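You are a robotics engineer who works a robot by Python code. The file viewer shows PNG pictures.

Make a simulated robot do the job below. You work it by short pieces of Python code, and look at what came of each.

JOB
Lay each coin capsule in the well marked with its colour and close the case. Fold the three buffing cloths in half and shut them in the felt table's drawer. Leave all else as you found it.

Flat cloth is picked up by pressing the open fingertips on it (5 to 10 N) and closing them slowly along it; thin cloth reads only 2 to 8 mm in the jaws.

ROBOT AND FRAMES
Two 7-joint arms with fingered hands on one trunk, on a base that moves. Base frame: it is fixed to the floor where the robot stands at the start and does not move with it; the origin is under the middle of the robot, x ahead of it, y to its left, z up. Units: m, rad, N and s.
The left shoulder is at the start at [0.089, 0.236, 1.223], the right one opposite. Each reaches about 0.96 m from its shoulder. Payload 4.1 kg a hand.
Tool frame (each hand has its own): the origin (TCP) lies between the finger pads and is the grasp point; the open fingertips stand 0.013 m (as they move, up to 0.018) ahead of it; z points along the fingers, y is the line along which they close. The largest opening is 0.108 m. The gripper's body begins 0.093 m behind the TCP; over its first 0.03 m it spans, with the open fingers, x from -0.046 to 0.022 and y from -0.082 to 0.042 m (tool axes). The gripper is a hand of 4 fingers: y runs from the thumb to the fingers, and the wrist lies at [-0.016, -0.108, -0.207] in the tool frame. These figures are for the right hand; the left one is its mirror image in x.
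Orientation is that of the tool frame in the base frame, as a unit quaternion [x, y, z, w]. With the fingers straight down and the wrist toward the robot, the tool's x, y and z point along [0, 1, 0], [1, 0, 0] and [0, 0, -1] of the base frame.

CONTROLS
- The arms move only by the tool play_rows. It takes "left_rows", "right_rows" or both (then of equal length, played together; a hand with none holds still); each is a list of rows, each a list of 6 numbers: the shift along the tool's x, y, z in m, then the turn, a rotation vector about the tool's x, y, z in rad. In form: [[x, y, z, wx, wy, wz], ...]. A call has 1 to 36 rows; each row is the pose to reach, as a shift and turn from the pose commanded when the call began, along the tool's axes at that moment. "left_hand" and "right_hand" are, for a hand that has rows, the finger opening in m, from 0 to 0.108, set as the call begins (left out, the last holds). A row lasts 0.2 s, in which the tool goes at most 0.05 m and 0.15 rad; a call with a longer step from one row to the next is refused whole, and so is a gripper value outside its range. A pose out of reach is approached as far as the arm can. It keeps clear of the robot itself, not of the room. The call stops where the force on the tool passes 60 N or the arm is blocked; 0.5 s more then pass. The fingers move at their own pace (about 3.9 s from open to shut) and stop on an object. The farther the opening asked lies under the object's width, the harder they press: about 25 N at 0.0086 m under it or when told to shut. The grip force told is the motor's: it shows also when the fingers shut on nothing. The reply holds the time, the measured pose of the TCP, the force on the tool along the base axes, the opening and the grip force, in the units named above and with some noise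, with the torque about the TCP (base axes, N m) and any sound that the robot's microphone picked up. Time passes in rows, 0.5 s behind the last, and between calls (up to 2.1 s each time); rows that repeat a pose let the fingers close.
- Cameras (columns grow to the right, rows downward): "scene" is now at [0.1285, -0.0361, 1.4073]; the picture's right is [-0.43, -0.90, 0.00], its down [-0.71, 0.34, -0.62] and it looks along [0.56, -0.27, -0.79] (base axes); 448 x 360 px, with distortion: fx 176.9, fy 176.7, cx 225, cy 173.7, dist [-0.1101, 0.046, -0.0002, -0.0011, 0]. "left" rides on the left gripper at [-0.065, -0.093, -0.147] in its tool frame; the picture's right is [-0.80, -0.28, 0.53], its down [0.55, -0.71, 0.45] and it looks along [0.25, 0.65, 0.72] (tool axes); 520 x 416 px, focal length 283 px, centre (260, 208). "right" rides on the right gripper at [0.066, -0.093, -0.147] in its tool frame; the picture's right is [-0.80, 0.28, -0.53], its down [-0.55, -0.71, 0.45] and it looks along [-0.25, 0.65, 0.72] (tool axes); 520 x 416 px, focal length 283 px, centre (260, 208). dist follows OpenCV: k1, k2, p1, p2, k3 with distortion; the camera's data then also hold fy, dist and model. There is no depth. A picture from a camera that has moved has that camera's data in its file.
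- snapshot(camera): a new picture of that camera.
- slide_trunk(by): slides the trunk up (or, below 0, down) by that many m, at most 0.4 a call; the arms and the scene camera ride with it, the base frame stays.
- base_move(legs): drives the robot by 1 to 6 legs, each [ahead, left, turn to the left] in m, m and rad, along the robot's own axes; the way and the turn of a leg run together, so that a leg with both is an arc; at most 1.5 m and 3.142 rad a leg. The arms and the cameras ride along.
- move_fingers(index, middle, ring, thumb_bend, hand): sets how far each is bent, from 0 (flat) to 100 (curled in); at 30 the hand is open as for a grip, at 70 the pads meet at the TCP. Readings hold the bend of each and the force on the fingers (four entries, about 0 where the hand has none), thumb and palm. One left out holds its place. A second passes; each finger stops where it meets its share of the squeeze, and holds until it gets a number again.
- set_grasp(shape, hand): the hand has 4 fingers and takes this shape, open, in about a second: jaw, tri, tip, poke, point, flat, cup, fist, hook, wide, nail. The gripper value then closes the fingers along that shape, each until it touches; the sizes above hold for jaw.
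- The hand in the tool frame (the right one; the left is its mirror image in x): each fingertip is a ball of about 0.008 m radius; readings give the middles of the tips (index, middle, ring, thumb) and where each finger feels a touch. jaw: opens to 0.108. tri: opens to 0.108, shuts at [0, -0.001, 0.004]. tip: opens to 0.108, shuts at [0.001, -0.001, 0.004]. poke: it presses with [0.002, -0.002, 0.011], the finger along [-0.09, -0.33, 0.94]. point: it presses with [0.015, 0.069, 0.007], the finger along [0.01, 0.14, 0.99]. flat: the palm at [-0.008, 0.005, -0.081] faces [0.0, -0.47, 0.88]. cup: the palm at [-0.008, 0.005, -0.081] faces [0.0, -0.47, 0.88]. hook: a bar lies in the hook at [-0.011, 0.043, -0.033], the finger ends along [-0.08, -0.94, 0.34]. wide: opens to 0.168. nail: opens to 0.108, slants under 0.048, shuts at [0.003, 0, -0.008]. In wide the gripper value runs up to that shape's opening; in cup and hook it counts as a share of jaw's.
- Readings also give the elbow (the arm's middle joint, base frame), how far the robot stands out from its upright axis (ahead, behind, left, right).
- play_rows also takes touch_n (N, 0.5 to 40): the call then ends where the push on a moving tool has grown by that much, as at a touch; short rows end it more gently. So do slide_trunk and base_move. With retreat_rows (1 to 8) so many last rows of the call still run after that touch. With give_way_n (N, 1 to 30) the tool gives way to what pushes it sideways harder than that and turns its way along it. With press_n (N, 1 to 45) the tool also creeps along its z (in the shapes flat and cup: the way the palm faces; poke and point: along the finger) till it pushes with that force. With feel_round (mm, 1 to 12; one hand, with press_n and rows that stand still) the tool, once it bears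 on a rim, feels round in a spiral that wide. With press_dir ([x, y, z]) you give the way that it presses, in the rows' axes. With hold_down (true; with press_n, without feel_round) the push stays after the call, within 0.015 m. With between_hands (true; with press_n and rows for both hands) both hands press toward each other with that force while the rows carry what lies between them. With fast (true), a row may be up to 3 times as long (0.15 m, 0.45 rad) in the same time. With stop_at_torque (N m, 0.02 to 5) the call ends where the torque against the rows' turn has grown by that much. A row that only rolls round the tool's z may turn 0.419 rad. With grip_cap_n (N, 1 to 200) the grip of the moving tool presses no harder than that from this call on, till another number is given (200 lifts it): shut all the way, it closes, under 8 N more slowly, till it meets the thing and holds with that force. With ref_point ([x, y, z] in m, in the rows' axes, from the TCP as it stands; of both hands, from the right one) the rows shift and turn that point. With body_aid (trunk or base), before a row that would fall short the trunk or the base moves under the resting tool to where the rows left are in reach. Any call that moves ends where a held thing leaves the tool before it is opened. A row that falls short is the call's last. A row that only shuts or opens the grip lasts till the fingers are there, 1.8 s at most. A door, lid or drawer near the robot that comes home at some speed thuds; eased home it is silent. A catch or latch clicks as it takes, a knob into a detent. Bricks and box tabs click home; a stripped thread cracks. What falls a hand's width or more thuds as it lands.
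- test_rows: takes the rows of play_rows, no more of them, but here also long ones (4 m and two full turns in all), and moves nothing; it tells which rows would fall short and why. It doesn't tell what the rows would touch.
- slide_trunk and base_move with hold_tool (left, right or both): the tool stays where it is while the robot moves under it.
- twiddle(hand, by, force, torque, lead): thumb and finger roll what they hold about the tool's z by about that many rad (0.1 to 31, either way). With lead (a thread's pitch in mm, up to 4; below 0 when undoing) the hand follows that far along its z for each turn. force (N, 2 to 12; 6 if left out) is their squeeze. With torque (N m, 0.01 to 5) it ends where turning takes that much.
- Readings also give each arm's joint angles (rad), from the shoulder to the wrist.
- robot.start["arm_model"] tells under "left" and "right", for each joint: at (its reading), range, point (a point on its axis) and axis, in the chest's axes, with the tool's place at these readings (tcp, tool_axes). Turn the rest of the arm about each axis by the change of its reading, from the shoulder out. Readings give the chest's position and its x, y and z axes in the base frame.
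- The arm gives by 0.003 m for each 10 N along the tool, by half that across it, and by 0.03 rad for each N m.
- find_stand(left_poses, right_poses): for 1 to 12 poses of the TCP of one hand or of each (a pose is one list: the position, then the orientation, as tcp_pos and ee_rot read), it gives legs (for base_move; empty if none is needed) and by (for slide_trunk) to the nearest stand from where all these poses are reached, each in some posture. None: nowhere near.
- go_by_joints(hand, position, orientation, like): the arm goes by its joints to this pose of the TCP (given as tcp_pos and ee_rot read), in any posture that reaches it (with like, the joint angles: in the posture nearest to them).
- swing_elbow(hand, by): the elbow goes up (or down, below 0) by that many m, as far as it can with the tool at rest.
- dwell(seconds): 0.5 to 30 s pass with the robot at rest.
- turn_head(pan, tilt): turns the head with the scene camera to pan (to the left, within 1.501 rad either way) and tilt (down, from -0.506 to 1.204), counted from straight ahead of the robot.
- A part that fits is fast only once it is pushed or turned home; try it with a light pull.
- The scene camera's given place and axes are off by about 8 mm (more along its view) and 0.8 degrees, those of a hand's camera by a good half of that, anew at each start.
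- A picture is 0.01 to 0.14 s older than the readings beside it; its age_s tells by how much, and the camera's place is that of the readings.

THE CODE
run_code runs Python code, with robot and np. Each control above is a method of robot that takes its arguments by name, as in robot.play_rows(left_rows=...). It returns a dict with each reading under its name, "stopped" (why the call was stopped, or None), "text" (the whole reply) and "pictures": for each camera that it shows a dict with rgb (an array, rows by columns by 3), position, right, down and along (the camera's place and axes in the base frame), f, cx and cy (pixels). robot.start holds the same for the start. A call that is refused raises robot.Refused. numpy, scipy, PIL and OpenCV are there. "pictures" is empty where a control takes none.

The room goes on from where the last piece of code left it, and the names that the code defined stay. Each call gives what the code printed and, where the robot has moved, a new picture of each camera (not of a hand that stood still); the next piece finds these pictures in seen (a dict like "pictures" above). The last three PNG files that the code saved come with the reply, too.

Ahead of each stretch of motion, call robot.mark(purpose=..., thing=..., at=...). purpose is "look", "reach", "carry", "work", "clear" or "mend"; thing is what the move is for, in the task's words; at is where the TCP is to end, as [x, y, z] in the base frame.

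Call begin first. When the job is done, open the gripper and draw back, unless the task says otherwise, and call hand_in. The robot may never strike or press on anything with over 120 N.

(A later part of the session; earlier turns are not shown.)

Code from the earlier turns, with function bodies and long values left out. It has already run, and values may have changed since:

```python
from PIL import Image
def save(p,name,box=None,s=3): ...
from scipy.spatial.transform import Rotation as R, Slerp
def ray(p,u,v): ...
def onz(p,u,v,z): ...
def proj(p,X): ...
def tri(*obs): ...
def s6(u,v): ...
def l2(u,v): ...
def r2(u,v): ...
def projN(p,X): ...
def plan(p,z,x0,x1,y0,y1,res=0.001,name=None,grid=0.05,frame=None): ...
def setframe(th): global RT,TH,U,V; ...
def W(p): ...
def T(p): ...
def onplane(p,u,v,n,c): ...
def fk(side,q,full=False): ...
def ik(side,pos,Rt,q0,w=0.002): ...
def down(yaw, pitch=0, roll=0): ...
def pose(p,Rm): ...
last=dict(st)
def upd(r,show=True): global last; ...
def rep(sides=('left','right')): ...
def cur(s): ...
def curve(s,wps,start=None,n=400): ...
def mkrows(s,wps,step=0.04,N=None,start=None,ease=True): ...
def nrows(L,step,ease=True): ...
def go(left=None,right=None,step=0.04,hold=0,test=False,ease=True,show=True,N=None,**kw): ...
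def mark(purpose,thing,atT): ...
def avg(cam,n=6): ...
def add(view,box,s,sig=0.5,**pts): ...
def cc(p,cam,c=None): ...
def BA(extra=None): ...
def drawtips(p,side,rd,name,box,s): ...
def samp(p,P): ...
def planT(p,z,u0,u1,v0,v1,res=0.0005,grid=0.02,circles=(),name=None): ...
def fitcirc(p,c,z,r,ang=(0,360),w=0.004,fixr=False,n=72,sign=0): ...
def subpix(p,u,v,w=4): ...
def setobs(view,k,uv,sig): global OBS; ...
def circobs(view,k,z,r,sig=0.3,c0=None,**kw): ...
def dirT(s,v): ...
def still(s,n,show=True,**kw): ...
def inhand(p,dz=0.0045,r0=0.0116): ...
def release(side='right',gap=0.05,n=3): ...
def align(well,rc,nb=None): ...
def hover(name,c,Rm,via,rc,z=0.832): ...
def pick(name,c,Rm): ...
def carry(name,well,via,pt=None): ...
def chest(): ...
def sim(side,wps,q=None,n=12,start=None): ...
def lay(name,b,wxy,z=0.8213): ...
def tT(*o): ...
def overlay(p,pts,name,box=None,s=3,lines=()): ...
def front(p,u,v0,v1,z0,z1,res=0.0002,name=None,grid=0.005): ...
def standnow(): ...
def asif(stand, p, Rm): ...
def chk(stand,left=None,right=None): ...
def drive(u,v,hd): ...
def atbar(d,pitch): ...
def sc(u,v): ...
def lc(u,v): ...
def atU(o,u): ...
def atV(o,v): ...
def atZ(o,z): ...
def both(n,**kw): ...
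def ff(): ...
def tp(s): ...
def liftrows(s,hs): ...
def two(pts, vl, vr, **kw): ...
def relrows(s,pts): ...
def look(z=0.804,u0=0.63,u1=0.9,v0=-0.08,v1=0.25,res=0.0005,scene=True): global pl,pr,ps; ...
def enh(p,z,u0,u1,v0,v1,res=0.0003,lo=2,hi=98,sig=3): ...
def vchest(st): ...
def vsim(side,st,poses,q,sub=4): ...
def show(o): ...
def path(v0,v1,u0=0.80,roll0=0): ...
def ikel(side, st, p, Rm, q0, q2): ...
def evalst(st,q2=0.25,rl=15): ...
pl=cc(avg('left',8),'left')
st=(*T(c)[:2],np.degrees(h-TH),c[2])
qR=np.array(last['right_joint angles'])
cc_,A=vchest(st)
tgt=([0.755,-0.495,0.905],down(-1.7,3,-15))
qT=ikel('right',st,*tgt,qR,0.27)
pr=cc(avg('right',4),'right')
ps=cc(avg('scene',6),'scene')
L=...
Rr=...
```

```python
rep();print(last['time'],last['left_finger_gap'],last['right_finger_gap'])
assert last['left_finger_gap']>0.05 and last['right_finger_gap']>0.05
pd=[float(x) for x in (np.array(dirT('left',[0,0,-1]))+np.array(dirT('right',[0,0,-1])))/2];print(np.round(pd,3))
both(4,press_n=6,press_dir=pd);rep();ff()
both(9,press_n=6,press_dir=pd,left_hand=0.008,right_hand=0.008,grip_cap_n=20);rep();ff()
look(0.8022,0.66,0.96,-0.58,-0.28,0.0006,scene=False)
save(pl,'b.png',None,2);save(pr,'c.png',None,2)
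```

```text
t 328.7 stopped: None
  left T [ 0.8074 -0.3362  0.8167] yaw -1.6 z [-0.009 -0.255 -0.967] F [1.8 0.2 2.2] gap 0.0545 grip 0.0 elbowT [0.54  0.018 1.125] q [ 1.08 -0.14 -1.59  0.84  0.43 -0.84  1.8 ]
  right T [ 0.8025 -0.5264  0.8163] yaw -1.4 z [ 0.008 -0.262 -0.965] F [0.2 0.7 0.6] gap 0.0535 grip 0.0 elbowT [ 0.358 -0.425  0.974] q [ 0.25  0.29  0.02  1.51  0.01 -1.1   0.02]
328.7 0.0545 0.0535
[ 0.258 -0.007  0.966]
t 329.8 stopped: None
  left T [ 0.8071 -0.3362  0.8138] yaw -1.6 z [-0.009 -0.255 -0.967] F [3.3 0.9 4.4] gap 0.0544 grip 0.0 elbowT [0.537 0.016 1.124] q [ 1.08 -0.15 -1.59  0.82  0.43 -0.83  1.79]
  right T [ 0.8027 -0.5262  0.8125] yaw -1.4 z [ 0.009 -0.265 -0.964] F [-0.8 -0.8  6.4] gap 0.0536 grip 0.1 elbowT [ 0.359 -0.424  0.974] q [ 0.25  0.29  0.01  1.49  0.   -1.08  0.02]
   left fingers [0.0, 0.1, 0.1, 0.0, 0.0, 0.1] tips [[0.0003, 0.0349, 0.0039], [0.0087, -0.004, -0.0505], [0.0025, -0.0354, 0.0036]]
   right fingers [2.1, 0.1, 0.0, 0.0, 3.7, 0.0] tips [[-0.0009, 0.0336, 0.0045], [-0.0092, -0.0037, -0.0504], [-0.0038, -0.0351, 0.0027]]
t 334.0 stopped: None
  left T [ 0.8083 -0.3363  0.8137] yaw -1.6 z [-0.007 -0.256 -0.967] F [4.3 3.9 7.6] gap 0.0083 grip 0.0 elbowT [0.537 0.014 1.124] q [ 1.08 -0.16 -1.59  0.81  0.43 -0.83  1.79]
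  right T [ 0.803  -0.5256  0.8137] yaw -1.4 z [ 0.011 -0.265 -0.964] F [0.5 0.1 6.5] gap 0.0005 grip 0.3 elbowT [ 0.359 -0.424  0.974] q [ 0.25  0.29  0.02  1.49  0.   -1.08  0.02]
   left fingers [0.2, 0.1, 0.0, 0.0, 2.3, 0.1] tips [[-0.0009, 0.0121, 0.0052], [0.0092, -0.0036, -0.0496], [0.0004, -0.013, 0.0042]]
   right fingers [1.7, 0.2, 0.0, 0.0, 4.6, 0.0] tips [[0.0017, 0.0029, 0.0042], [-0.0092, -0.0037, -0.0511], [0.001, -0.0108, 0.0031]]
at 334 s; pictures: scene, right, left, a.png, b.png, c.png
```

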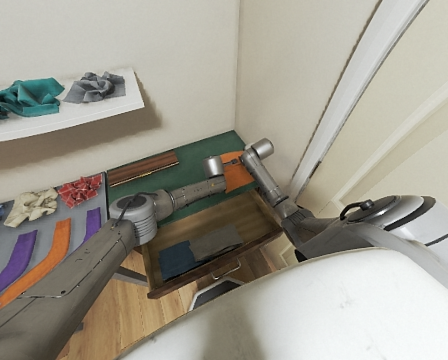

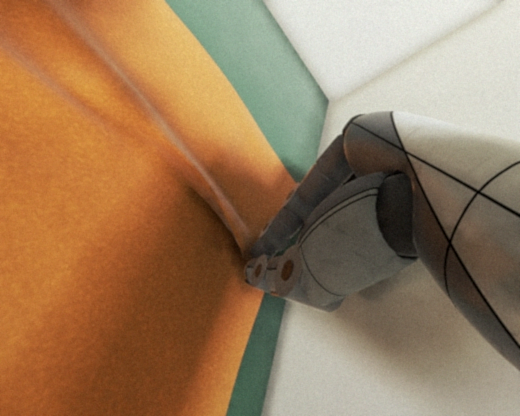

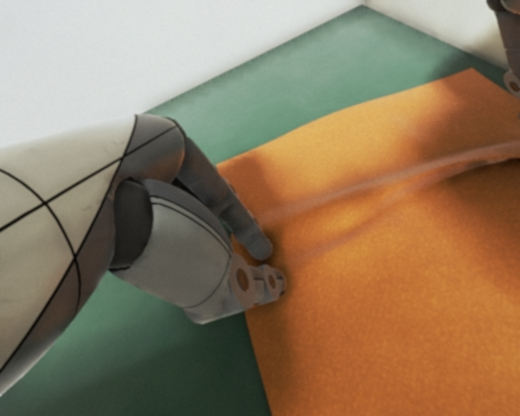

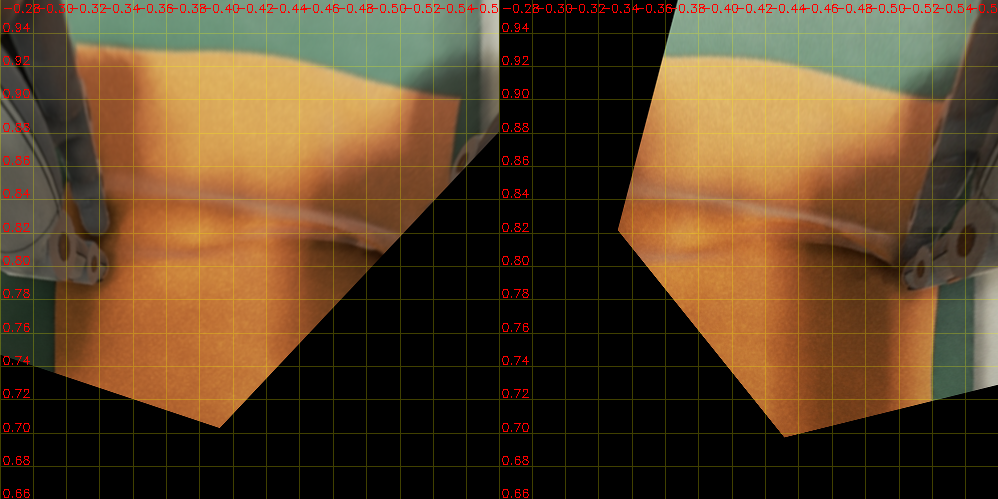

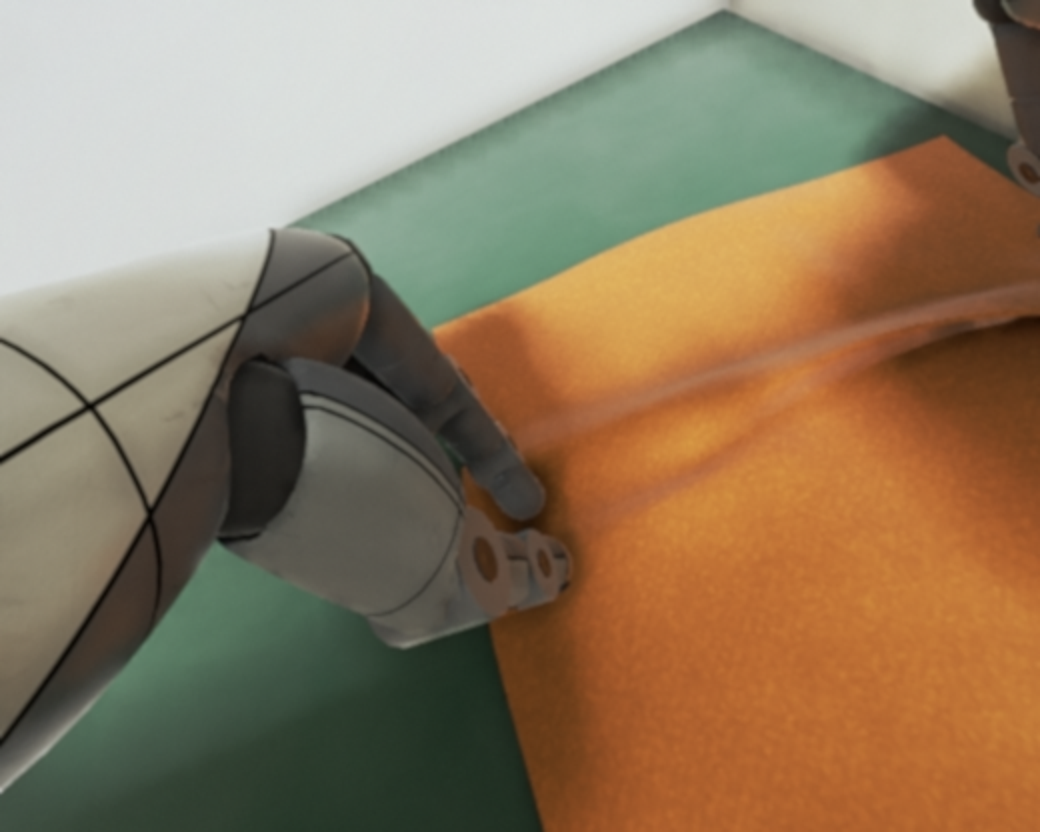

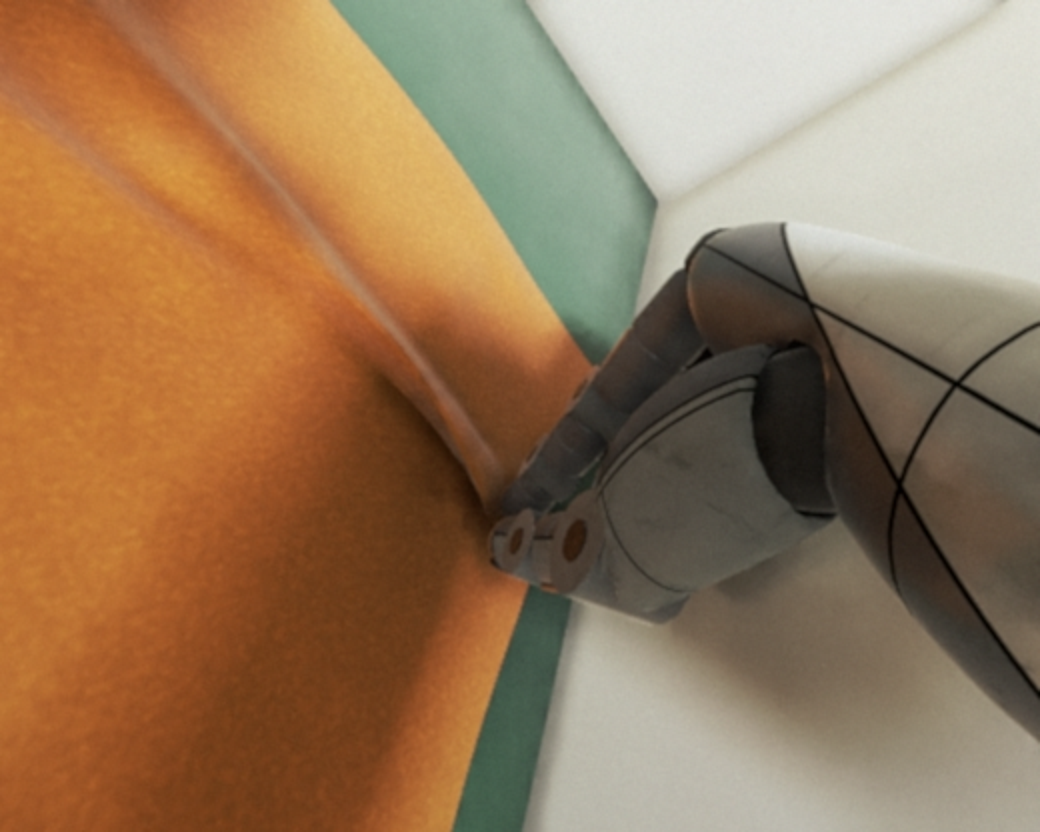

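```python
still('right',3,right_hand=0.0,grip_cap_n=5,show=False);ff()
mark('mend','orange cloth',[0.807,-0.336,0.83])
hs=[0.002,0.005,0.009,0.014,0.019,0.022]
upd(robot.play_rows(left_rows=liftrows('left',[0.005,0.011,0.015,0.017,0.018,0.018]),right_rows=liftrows('right',hs)));ff()
look(0.8022,0.66,0.96,-0.58,-0.28,0.0006,scene=True)
save(pr,'c.png',None,2)
```

```text
left fingers [0.1, 0.0, 0.0, 0.1, 1.3, 0.0] tips [[-0.0002, 0.012, 0.0051], [0.0092, -0.0036, -0.0496], [-0.0002, -0.0129, 0.0031]]
   right fingers [0.1, 0.1, 0.0, 0.0, 0.0, 0.1] tips [[0.0029, -0.0004, 0.0035], [-0.0093, -0.0047, -0.0604], [0.001, -0.0108, 0.0031]]
t 336.3 stopped: stopped in row 5 (right hand): the held thing left the tool; the commanded pose is now the measured one
  left T [ 0.8075 -0.336   0.8275] yaw -1.6 z [-0.007 -0.256 -0.967] F [ 2.7  0.4 -1.6] gap 0.0074 grip 0.2 elbowT [0.556 0.024 1.147] q [ 1.16 -0.11 -1.7   0.91  0.5  -0.84  1.9 ]
  right T [ 0.8025 -0.5261  0.8265] yaw -1.4 z [ 0.01  -0.263 -0.965] F [ 0.1  0.7 -0.4] gap 0.0 grip 4.5 elbowT [ 0.359 -0.426  0.975] q [ 0.25  0.3   0.02  1.53  0.01 -1.12  0.02]
   left fingers [0.1, 0.1, 0.0, 0.0, 0.0, 0.1] tips [[-0.0012, 0.0109, 0.0055], [0.0092, -0.0036, -0.0496], [-0.0001, -0.0131, 0.0046]]
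   right fingers [0.1, 0.0, 0.0, 0.0, 0.0, 0.0] tips [[0.0016, -0.0001, 0.0037], [-0.0091, -0.0038, -0.0587], [0.0005, -0.0108, 0.0037]]
at 338 s; pictures: scene, right, left, a.png, b.png, c.png
```

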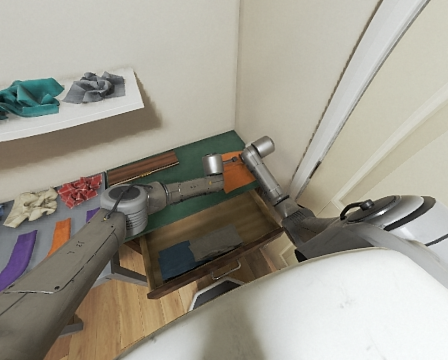

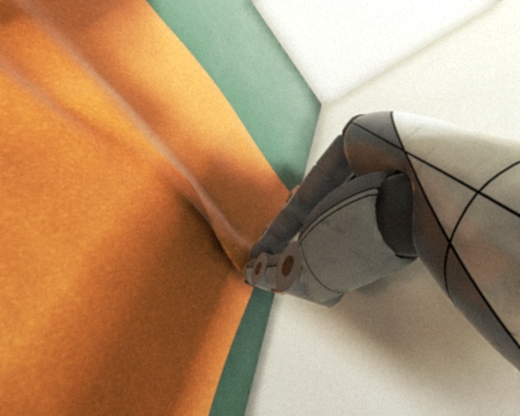

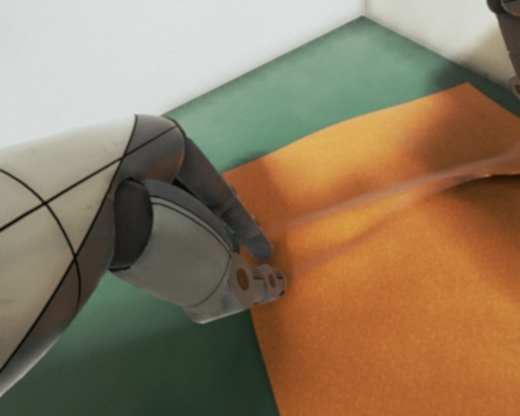

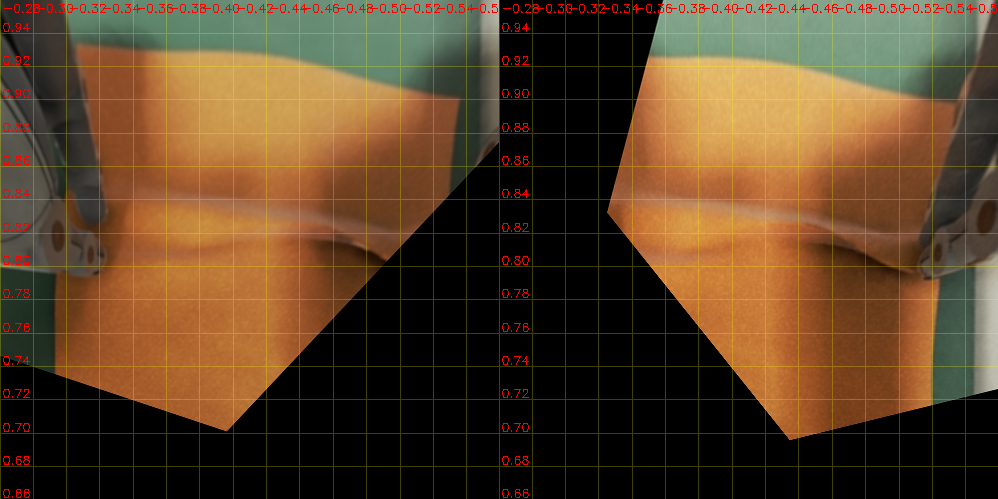

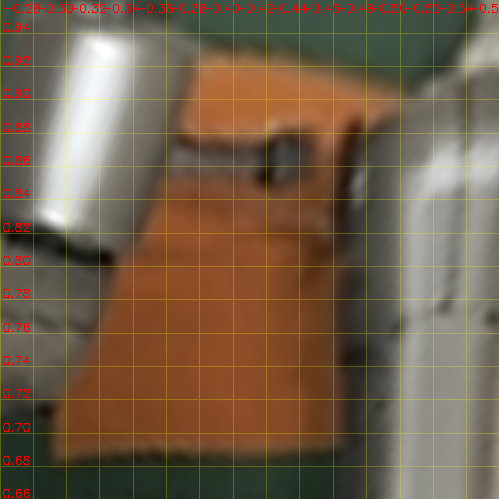

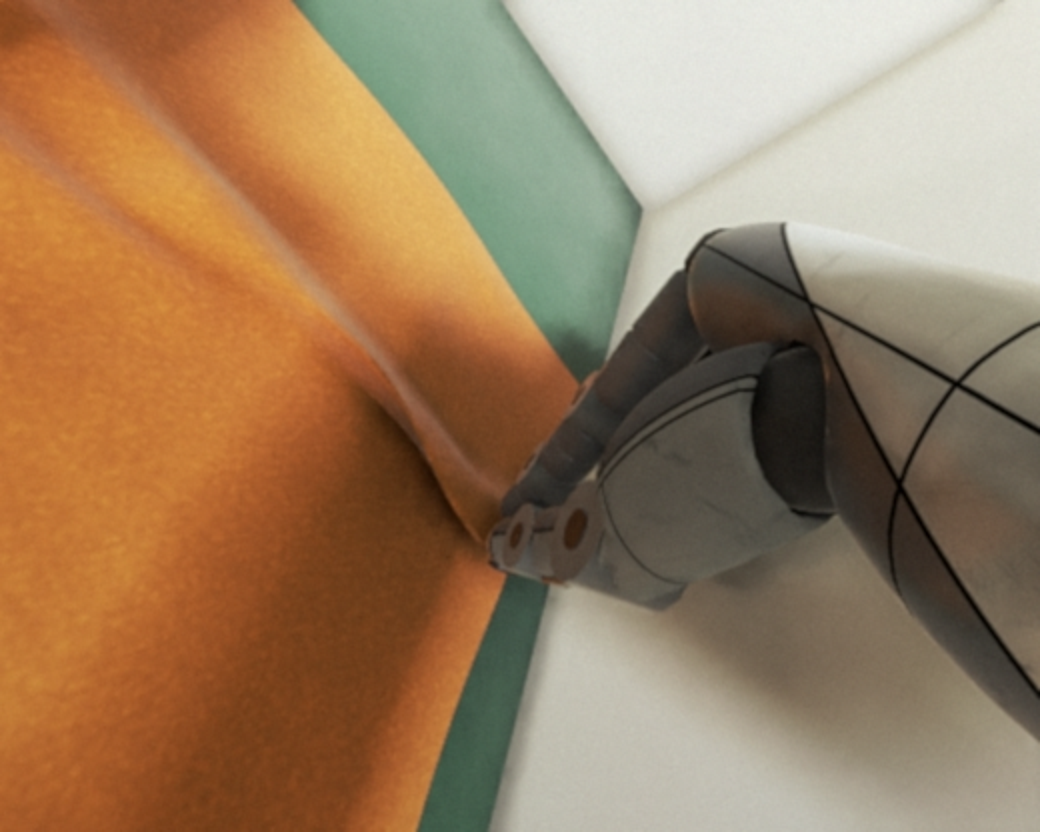

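```python
qL=np.array(last['left_joint angles']);qR=np.array(last['right_joint angles'])
for s_ in [st,(st[0],st[1],0,1.26),(0.17,-0.12,-8,1.32),(0.17,-0.13,0,1.32),(0.17,-0.11,-12,1.32)]:
    for yaw,roll in((-3,0),(-12,0),(-12,-3)):
        q,e,el,wr=vsim('left',s_,[([0.812,-0.337,0.814],down(yaw,0.4,roll))],qL)[-1];print(np.round(s_,2),yaw,roll,np.round(q,2),'%.4f'%e,np.round(el,2))
Rr=[(W([0.80,-0.52,0.86]),down(-1.7,1,-13)),(W([0.795,-0.505,0.905]),down(-1.7,1,-8))]
L=[(W([0.81,-0.336,0.835]),down(-8,0.4,-8)),(W([0.812,-0.337,0.817]),down(-12,0.4,-2))]
r=go(left=L,right=Rr,N=10,test=True)
```

```text
[ 0.16 -0.08  0.07  1.32] -3 0 [ 1.25 -0.38 -2.02  0.48  0.97 -0.81  1.63] 0.0023 [ 0.51 -0.07  1.16]
[ 0.16 -0.08  0.07  1.32] -12 0 [ 1.2  -0.31 -1.82  0.55  0.76 -0.78  1.47] 0.0001 [ 0.52 -0.05  1.15]
[ 0.16 -0.08  0.07  1.32] -12 -3 [ 1.19 -0.26 -1.8   0.63  0.72 -0.76  1.53] 0.0000 [ 0.53 -0.03  1.15]
[ 0.16 -0.08  0.    1.26] -3 0 [ 1.3  -0.22 -1.7   0.8   0.73 -1.04  1.64] 0.0000 [ 0.55 -0.03  1.13]
[ 0.16 -0.08  0.    1.26] -12 0 [ 1.31 -0.16 -1.73  0.89  0.73 -0.95  1.55] 0.0000 [ 0.56 -0.01  1.13]
[ 0.16 -0.08  0.    1.26] -12 -3 [ 1.3  -0.13 -1.72  0.93  0.71 -0.91  1.59] 0.0000 [0.57 0.   1.13]
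[ 0.17 -0.12 -8.    1.32] -3 0 [ 1.17  0.06 -1.75  1.08  0.57 -1.09  1.84] 0.0000 [ 0.61 -0.02  1.16]
[ 0.17 -0.12 -8.    1.32] -12 0 [ 1.19  0.1  -1.78  1.13  0.55 -0.98  1.76] 0.0000 [ 0.62 -0.    1.16]
[ 0.17 -0.12 -8.    1.32] -12 -3 [ 1.17  0.13 -1.77  1.15  0.52 -0.94  1.79] 0.0000 [0.62 0.01 1.16]
[ 0.17 -0.13  0.    1.32] -3 0 [ 1.19 -0.12 -1.77  0.91  0.61 -1.01  1.74] 0.0000 [ 0.57 -0.03  1.15]
[ 0.17 -0.13  0.    1.32] -12 0 [ 1.21 -0.07 -1.81  0.97  0.6  -0.9   1.65] 0.0000 [ 0.58 -0.02  1.16]
[ 0.17 -0.13  0.    1.32] -12 -3 [ 1.2  -0.04 -1.8   0.99  0.58 -0.86  1.69] 0.0000 [ 0.58 -0.01  1.16]
[  0.17  -0.11 -12.     1.32] -3 0 [ 1.16  0.13 -1.74  1.14  0.56 -1.12  1.88] 0.0000 [ 0.63 -0.01  1.16]
[  0.17  -0.11 -12.     1.32] -12 0 [ 1.17  0.17 -1.77  1.18  0.54 -1.01  1.8 ] 0.0000 [0.63 0.   1.17]
[  0.17  -0.11 -12.     1.32] -12 -3 [ 1.16  0.2  -1.76  1.21  0.5  -0.97  1.83] 0.0000 [0.64 0.01 1.16]
10 rows; every row is in reach
left fingertips at the last pose, as now bent (base frame): [[0.764, -0.455, 0.813], [0.754, -0.438, 0.867], [0.758, -0.42, 0.877], [0.742, -0.446, 0.814]]
right fingertips at the last pose, as now bent (base frame): [[0.715, -0.612, 0.902], [0.708, -0.615, 0.96], [0.701, -0.63, 0.972], [0.702, -0.611, 0.902]]
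at 338 s; pictures: scene
```

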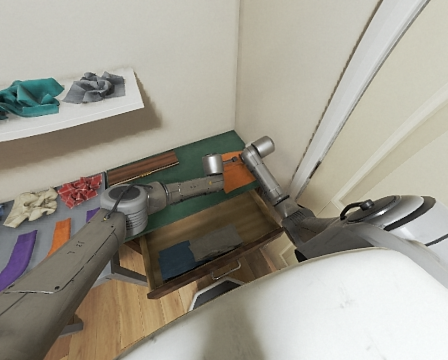

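```python
mark('mend','orange cloth',[0.81,-0.337,0.814])
upd(robot.slide_trunk(by=-0.07,hold_tool='both'));print(last['chest position'],last['stands out'])
Rr=[(W([0.80,-0.52,0.865]),down(-1.7,1,-13)),(W([0.795,-0.505,0.905]),down(-1.7,1,-8))]
L=[(W([0.809,-0.336,0.832]),down(-3,0.2,-12)),(W([0.81,-0.337,0.83]),down(-5,0.4,-3)),(W([0.81,-0.337,0.8175]),down(-6,0.4,0))]
for s,w in(('left',L),('right',Rr)): show(sim(s,w,n=2))
r=go(left=L,right=Rr,N=11,test=True)
```

```text
t 340.1 stopped: None
  left T [ 0.8073 -0.3358  0.8282] yaw -1.6 z [-0.009 -0.255 -0.967] F [ 3.  -0.9 -0.6] gap 0.0063 grip 0.0 elbowT [0.585 0.047 1.116] q [ 1.25 -0.01 -1.62  1.14  0.56 -0.99  1.89]
  right T [ 0.8026 -0.5258  0.8274] yaw -1.4 z [ 0.01  -0.263 -0.965] F [-0.1  1.   0.7] gap 0.0 grip 2.8 elbowT [ 0.374 -0.438  0.915] q [ 0.29  0.33  0.04  1.68  0.05 -1.32  0.  ]
[0.1488, -0.1061, 1.2514] [0.7, 0.29, 0.32, 0.48]
   [ 1.31 -0.07 -1.65  1.06  0.65 -1.03  1.76] err 0.0000 el [0.582 0.019 1.129] wr [ 0.704 -0.286  1.034]
   [ 1.33 -0.16 -1.7   0.92  0.72 -1.05  1.64] err 0.0000 el [ 0.567 -0.013  1.128] wr [ 0.703 -0.309  1.024]
   [ 0.33  0.34  0.07  1.76  0.1  -1.43  0.01] err 0.0000 el [ 0.389 -0.442  0.921] wr [ 0.689 -0.486  1.071]
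   [ 0.36  0.34  0.11  1.84  0.18 -1.56  0.02] err 0.0000 el [ 0.402 -0.442  0.927] wr [ 0.684 -0.489  1.11 ]
11 rows; every row is in reach
left fingertips at the last pose, as now bent (base frame): [[0.763, -0.454, 0.813], [0.75, -0.44, 0.868], [0.752, -0.422, 0.878], [0.74, -0.447, 0.814]]
right fingertips at the last pose, as now bent (base frame): [[0.715, -0.612, 0.901], [0.708, -0.614, 0.963], [0.703, -0.63, 0.973], [0.702, -0.613, 0.901]]
at 340 s; pictures: scene
```

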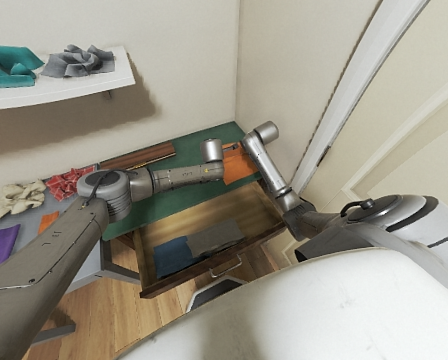

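```python
go(left=L,right=Rr,N=11,hold=2,left_hand=0.056,right_hand=0.038,grip_cap_n=20);ff();print(last['stands out'],last.get('left_mean force'))
b=last['left_mean force'][2];pn=float(np.clip(6+b,5,8.5));print(b,pn)
still('left',4,press_n=pn);ff()
```

```text
t 343.3 stopped: None
  left T [ 0.8095 -0.3372  0.8176] yaw -5.9 z [ 0.009 -0.005 -1.   ] F [2.1 0.  2.8] gap 0.0567 grip 0.1 elbowT [ 0.572 -0.009  1.14 ] q [ 1.36 -0.15 -1.75  0.96  0.76 -1.04  1.7 ]
  right T [ 0.7948 -0.5057  0.9041] yaw -1.5 z [ 0.015 -0.142 -0.99 ] F [0.3 1.  0.9] gap 0.0409 grip 0.1 elbowT [ 0.398 -0.441  0.927] q [ 0.36  0.34  0.12  1.86  0.18 -1.56  0.02]
   left fingers [0.0, 0.0, 0.0, 0.1, 0.0, 0.0] tips [[0.0001, 0.0349, 0.0038], [0.0092, -0.0036, -0.0496], [0.004, -0.036, 0.0028]]
   right fingers [0.0, 0.0, 0.1, 0.0, 0.1, 0.0] tips [[-0.0002, 0.0279, 0.0041], [-0.0096, -0.0035, -0.0507], [-0.0014, -0.0279, 0.0027]]
[0.71, 0.29, 0.32, 0.46] [1.54, 0.84, 2.03]
2.03 8.03
t 344.5 stopped: None
  left T [ 0.8099 -0.3366  0.8133] yaw -5.9 z [ 0.009 -0.005 -1.   ] F [1.2 2.1 4.1] gap 0.0567 grip 0.0 elbowT [ 0.571 -0.011  1.137] q [ 1.35 -0.15 -1.76  0.94  0.76 -1.03  1.69]
  right T [ 0.7947 -0.5055  0.9043] yaw -1.5 z [ 0.015 -0.142 -0.99 ] F [0.5 1.  0.9] gap 0.0409 grip 0.0 elbowT [ 0.398 -0.441  0.927] q [ 0.36  0.34  0.12  1.86  0.18 -1.56  0.02]
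   left fingers [0.0, 0.0, 0.0, 0.1, 0.1, 0.1] tips [[0.0001, 0.0349, 0.0038], [0.0092, -0.0036, -0.0496], [0.0043, -0.0373, 0.0028]]
   right fingers [0.0, 0.1, 0.0, 0.0, 0.1, 0.1] tips [[-0.0002, 0.0279, 0.0041], [-0.0096, -0.0035, -0.0507], [-0.0014, -0.0279, 0.0027]]
at 344 s; pictures: scene, right, left
```

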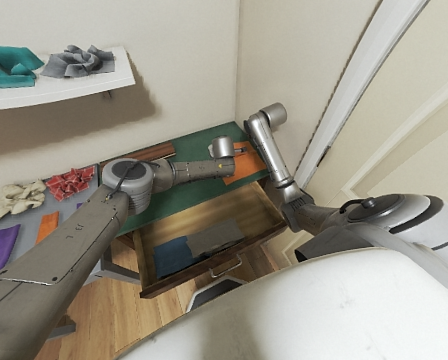

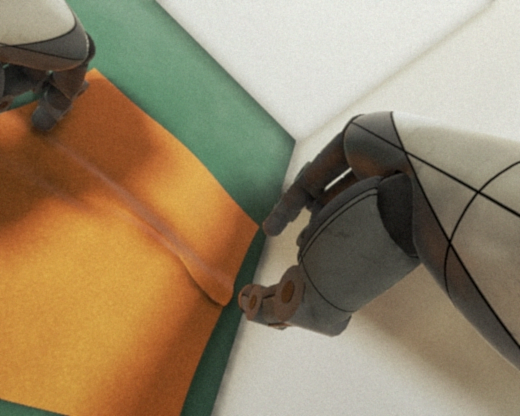

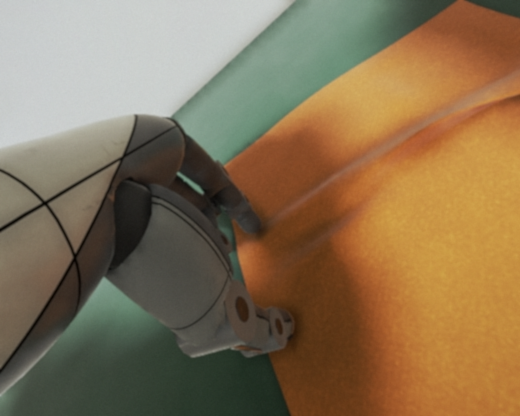

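```python
still('left',3,press_n=7.5);ff();print(last.get('left_mean force'))
still('left',9,press_n=7.5,left_hand=0.008);ff()
look(0.8022,0.66,0.96,-0.58,-0.28,0.0006,scene=False);save(pl,'b.png',None,2)
```

```text
t 345.6 stopped: None
  left T [ 0.8095 -0.3365  0.8132] yaw -5.9 z [ 0.006 -0.006 -1.   ] F [1.3 0.5 7.4] gap 0.0574 grip 0.1 elbowT [ 0.571 -0.011  1.137] q [ 1.35 -0.15 -1.76  0.94  0.76 -1.03  1.69]
  right T [ 0.7946 -0.5052  0.9041] yaw -1.5 z [ 0.015 -0.142 -0.99 ] F [0.6 1.1 0.8] gap 0.0409 grip 0.0 elbowT [ 0.399 -0.441  0.927] q [ 0.36  0.34  0.11  1.85  0.18 -1.56  0.02]
   left fingers [0.1, 0.1, 0.0, 0.0, 0.0, 0.0] tips [[0.0001, 0.0349, 0.0038], [0.0092, -0.0036, -0.0496], [0.0041, -0.0362, 0.0035]]
   right fingers [0.0, 0.0, 0.1, 0.0, 0.1, 0.1] tips [[-0.0002, 0.0279, 0.0041], [-0.0096, -0.0035, -0.0507], [-0.0014, -0.0279, 0.0027]]
[1.73, 0.28, 6.66]
t 349.5 stopped: None
  left T [ 0.8097 -0.3375  0.8122] yaw -5.9 z [ 0.009 -0.005 -1.   ] F [-0.8 -0.2  8.6] gap 0.0079 grip 2.6 elbowT [ 0.569 -0.012  1.135] q [ 1.35 -0.16 -1.75  0.94  0.75 -1.03  1.69]
  right T [ 0.7946 -0.5052  0.9043] yaw -1.5 z [ 0.015 -0.142 -0.99 ] F [0.1 0.1 1.6] gap 0.0409 grip 0.0 elbowT [ 0.399 -0.441  0.927] q [ 0.36  0.34  0.11  1.85  0.18 -1.56  0.02]
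   left fingers [0.1, 0.1, 0.0, 0.0, 1.9, 0.0] tips [[-0.0024, 0.0058, 0.0023], [0.01, -0.0027, -0.0628], [-0.0011, -0.0093, 0.0014]]
   right fingers [0.0, 0.0, 0.0, 0.0, 0.0, 0.0] tips [[-0.0002, 0.0279, 0.0041], [-0.0096, -0.0035, -0.0507], [-0.0014, -0.0279, 0.0027]]
at 349 s; pictures: scene, left, a.png, b.png
```

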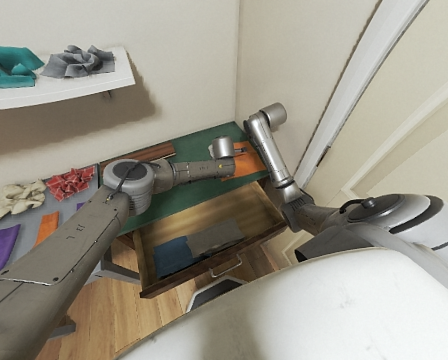

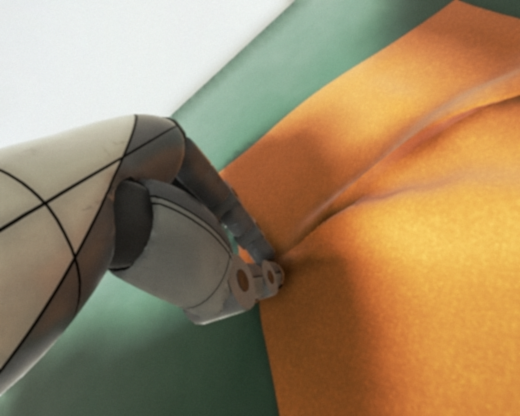

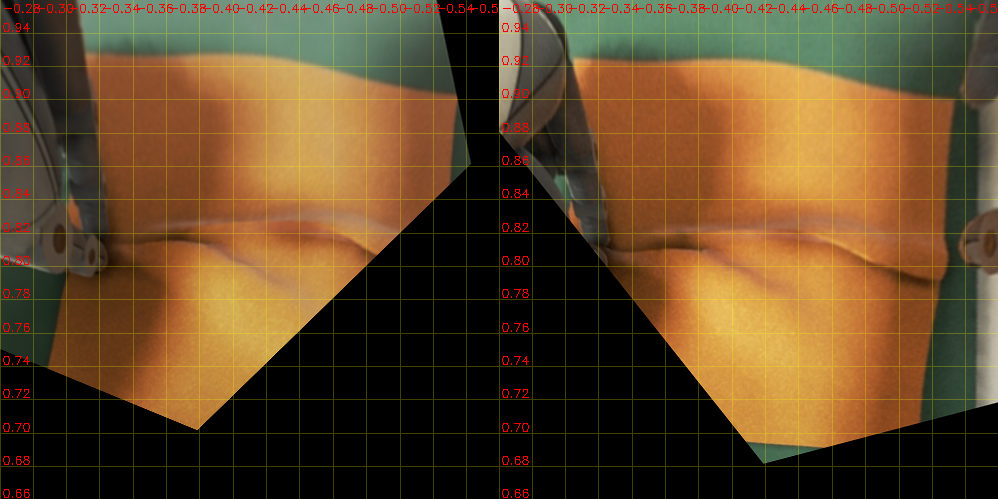

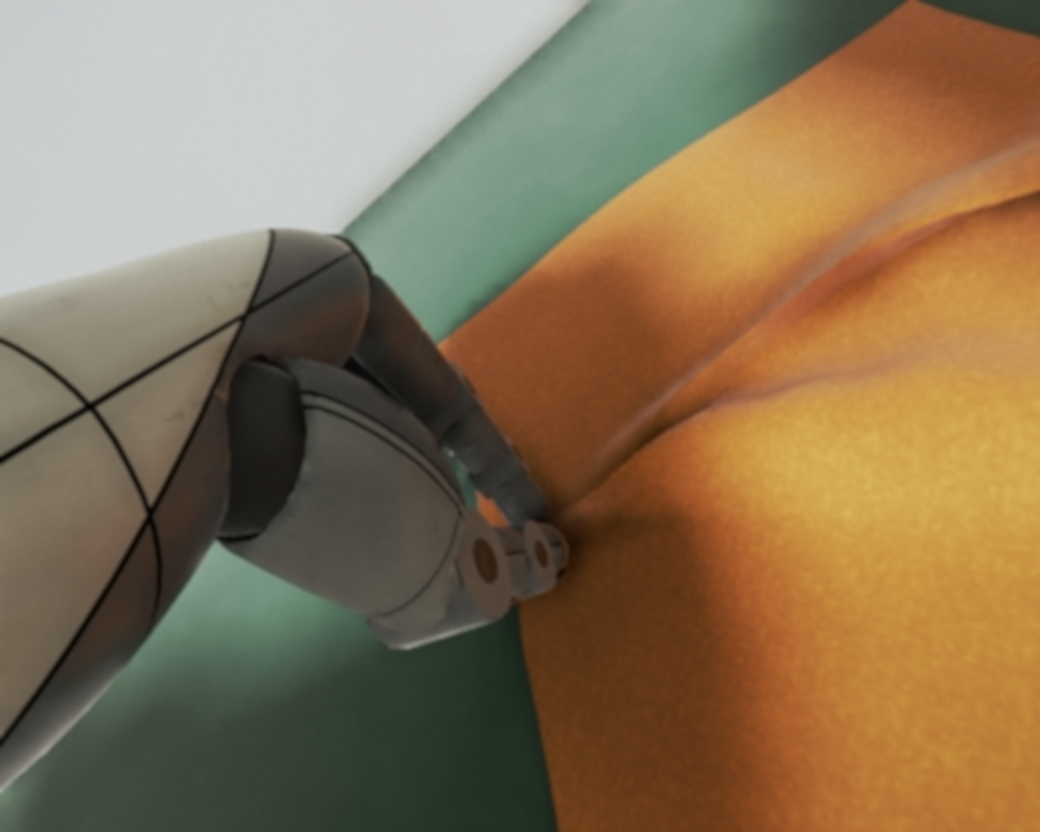

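```python
ps=cc(avg('scene',8),'scene')
Image.fromarray(np.hstack([planT(p,0.8022,0.66,0.96,-0.58,-0.28,0.0006,grid=0.02) for p in(pr,ps)])).save('a.png');save(pr,'b.png',(0,40,260,330),3.5);print(last['left_bend'])
```

```text
[71.0, 100.0, 100.0, 67.0]
at 349 s; pictures: a.png, b.png
```

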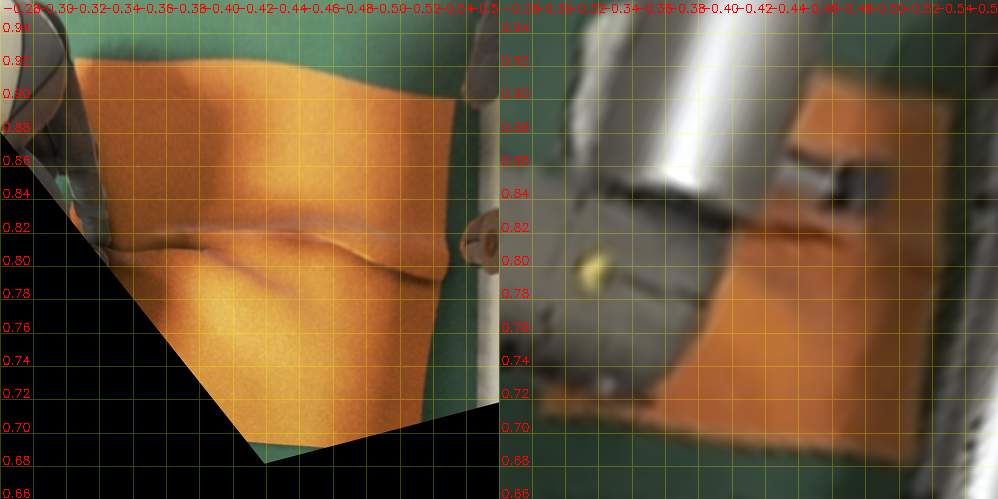

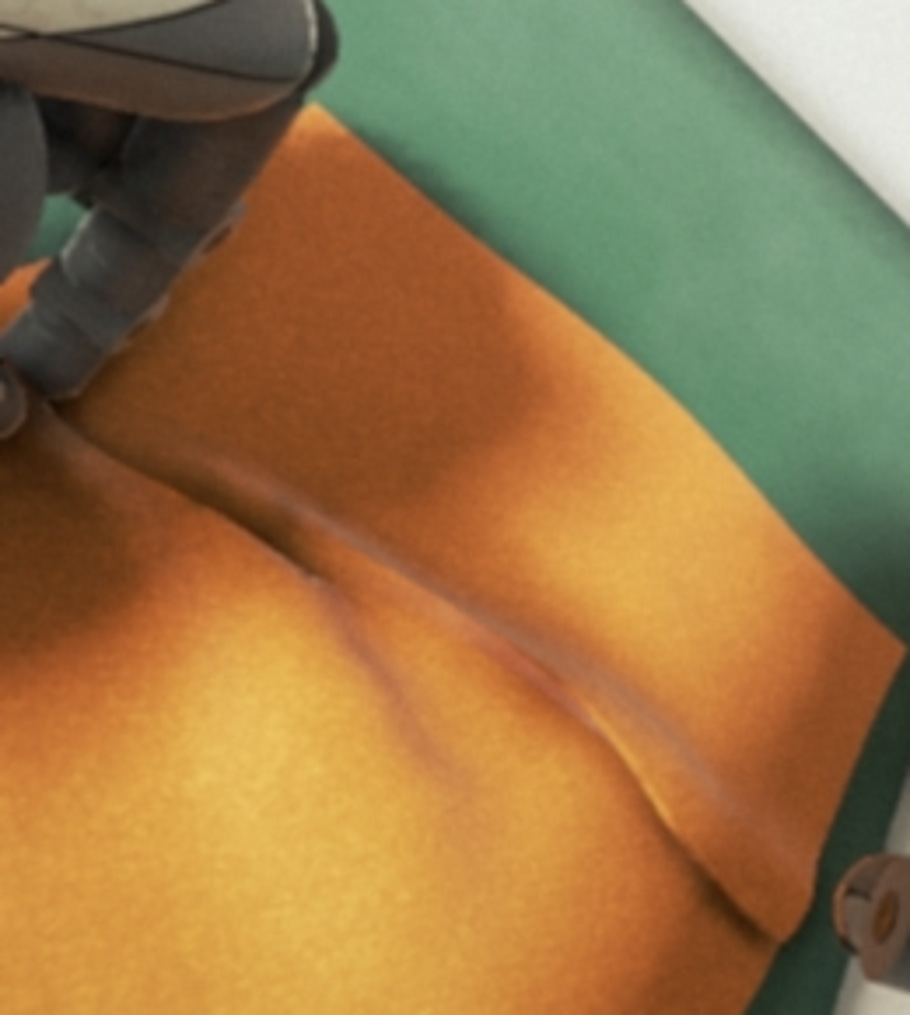

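```python
still('left',3,left_hand=0.0,grip_cap_n=5,show=False);ff()
upd(robot.play_rows(left_rows=liftrows('left',[0.002,0.005,0.009,0.014,0.019,0.023])));ff()
look(0.8022,0.66,0.96,-0.58,-0.28,0.0006,scene=False);save(pl,'b.png',None,2);save(pr,'c.png',(0,20,260,330),3)
```

```text
left fingers [0.0, 0.1, 0.0, 0.1, 2.0, 0.0] tips [[-0.0021, 0.0069, 0.0051], [0.0091, -0.0016, -0.061], [-0.0006, -0.0087, 0.0027]]
   right fingers [0.1, 0.0, 0.1, 0.0, 0.1, 0.0] tips [[-0.0002, 0.0279, 0.0041], [-0.0096, -0.0035, -0.0507], [-0.0014, -0.0279, 0.0027]]
t 352.1 stopped: None
  left T [ 0.8096 -0.3361  0.8326] yaw -5.8 z [ 0.009 -0.005 -1.   ] F [ 3.3 -1.   1.2] gap 0.0029 grip 4.8 elbowT [ 0.578 -0.004  1.148] q [ 1.38 -0.12 -1.72  1.01  0.75 -1.08  1.69]
  right T [ 0.795  -0.5052  0.9041] yaw -1.5 z [ 0.015 -0.142 -0.99 ] F [-0.2 -0.   1.9] gap 0.0409 grip 0.0 elbowT [ 0.399 -0.441  0.927] q [ 0.36  0.34  0.11  1.86  0.18 -1.56  0.02]
   left fingers [0.0, 0.0, 0.1, 0.0, 0.0, 0.1] tips [[-0.0021, 0.0069, 0.0051], [0.0091, -0.0016, -0.061], [-0.0008, -0.011, 0.0022]]
   right fingers [0.1, 0.0, 0.0, 0.0, 0.0, 0.0] tips [[-0.0002, 0.0279, 0.0041], [-0.0096, -0.0035, -0.0507], [-0.0014, -0.0279, 0.0027]]
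at 352 s; pictures: scene, left, a.png, b.png, c.png
```

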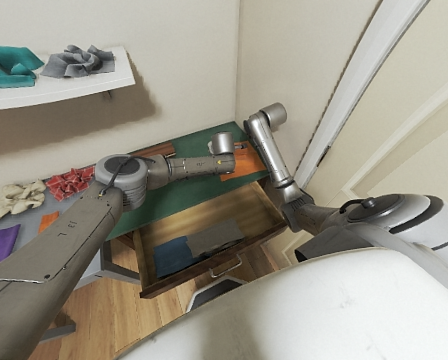

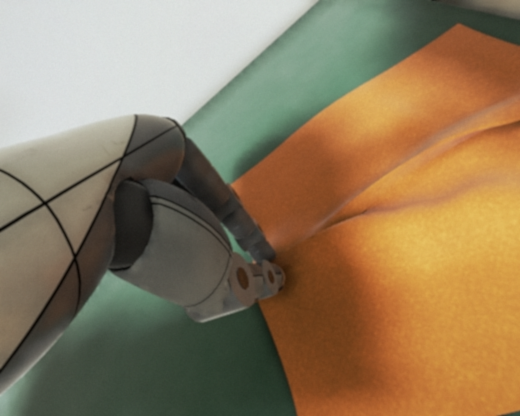

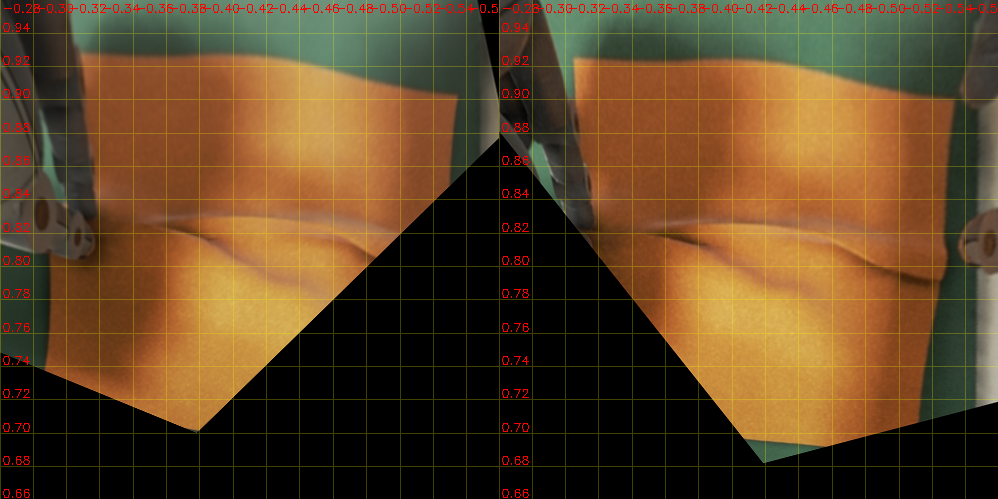

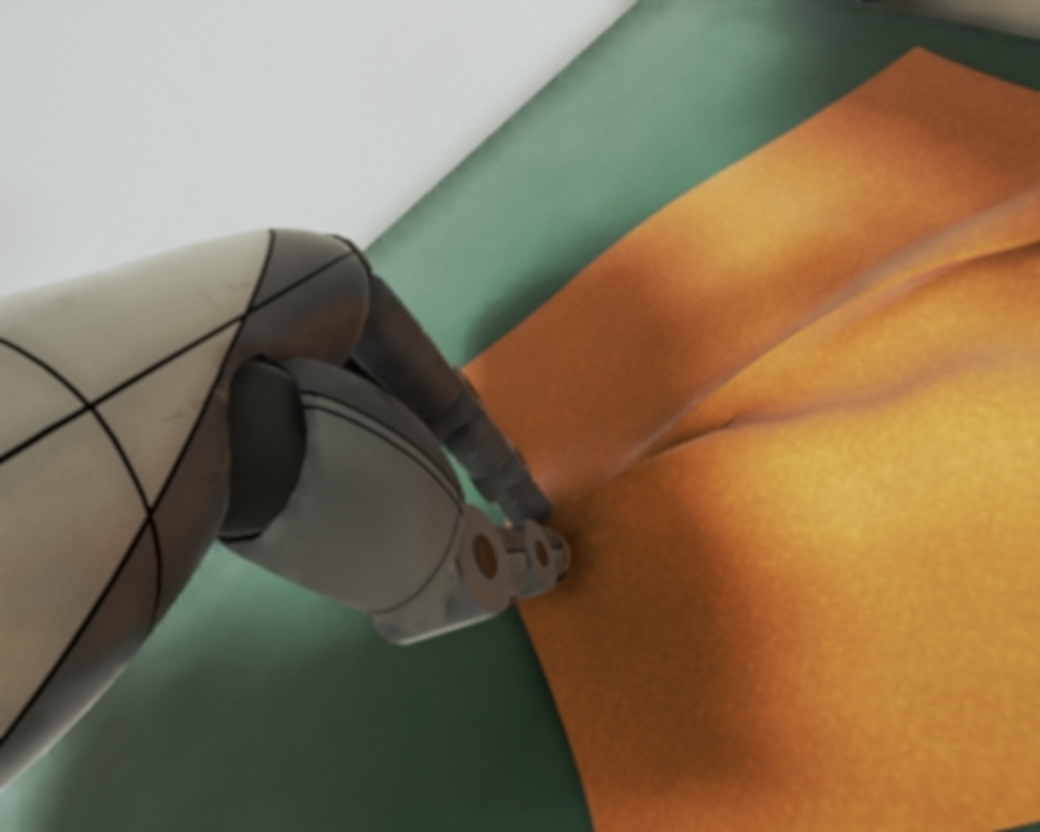

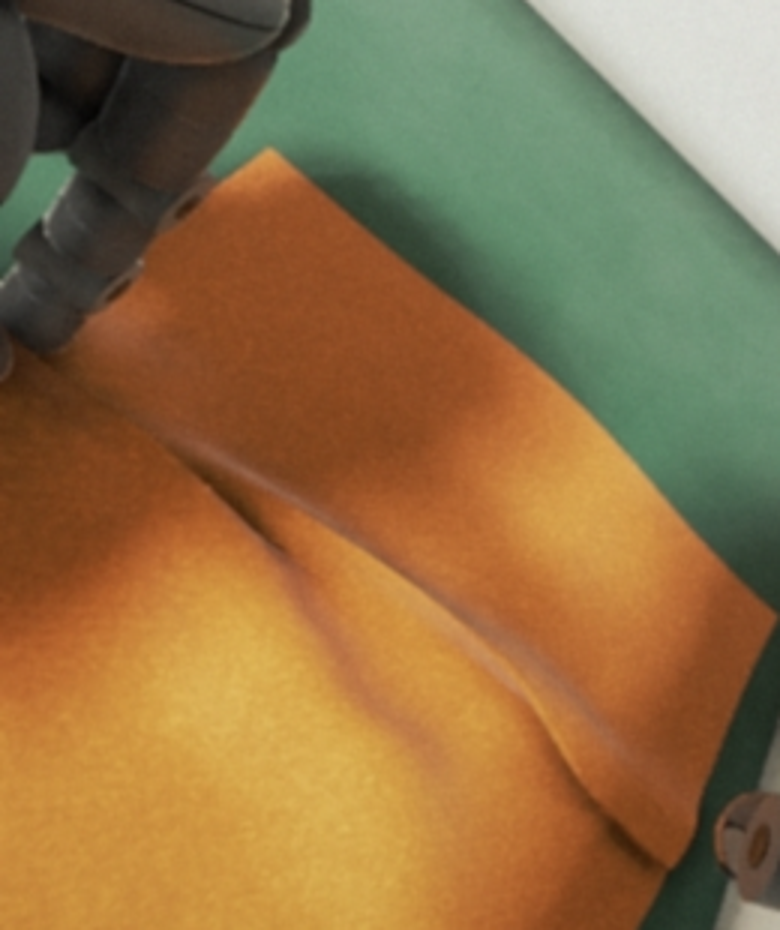

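```python
mark('mend','orange cloth',[0.808,-0.274,0.829])
L=[(W([0.809,-0.315,0.83]),down(-5,0.4,0)),(W([0.808,-0.274,0.829]),down(-2,0.4,0))]
Rr=[(W([0.797,-0.492,0.895]),down(-1.7,0.8,-6)),(W([0.80,-0.472,0.862]),down(-1.7,0.4,0))]
go(left=L,right=Rr,N=13);ff();print(last['stands out'])
look(0.8022,0.66,0.96,-0.55,-0.22,0.0006,scene=True);save(pr,'c.png',None,2)
```

```text
t 355.3 stopped: None
  left T [ 0.8078 -0.2745  0.8285] yaw -2.3 z [ 0.005  0.006 -1.   ] F [ 1.7 -1.2  1. ] gap 0.0029 grip 5.0 elbowT [0.601 0.056 1.15 ] q [ 1.35  0.04 -1.73  1.24  0.69 -1.17  1.8 ]
  right T [ 0.8005 -0.4717  0.8617] yaw -1.9 z [ 0.004  0.002 -1.   ] F [0.5 0.3 1.2] gap 0.0409 grip 0.1 elbowT [ 0.391 -0.418  0.916] q [ 0.34  0.27  0.14  1.79  0.23 -1.49  0.05]
   left fingers [0.0, 0.1, 0.0, 0.1, 0.0, 0.1] tips [[-0.0021, 0.0069, 0.0051], [0.0091, -0.0016, -0.061], [-0.0008, -0.011, 0.0022]]
   right fingers [0.0, 0.0, 0.1, 0.0, 0.0, 0.0] tips [[-0.0002, 0.0279, 0.0041], [-0.0096, -0.0035, -0.0507], [-0.0014, -0.0279, 0.0027]]
[0.7, 0.29, 0.31, 0.44]
at 355 s; pictures: scene, right, left, a.png, b.png, c.png
```

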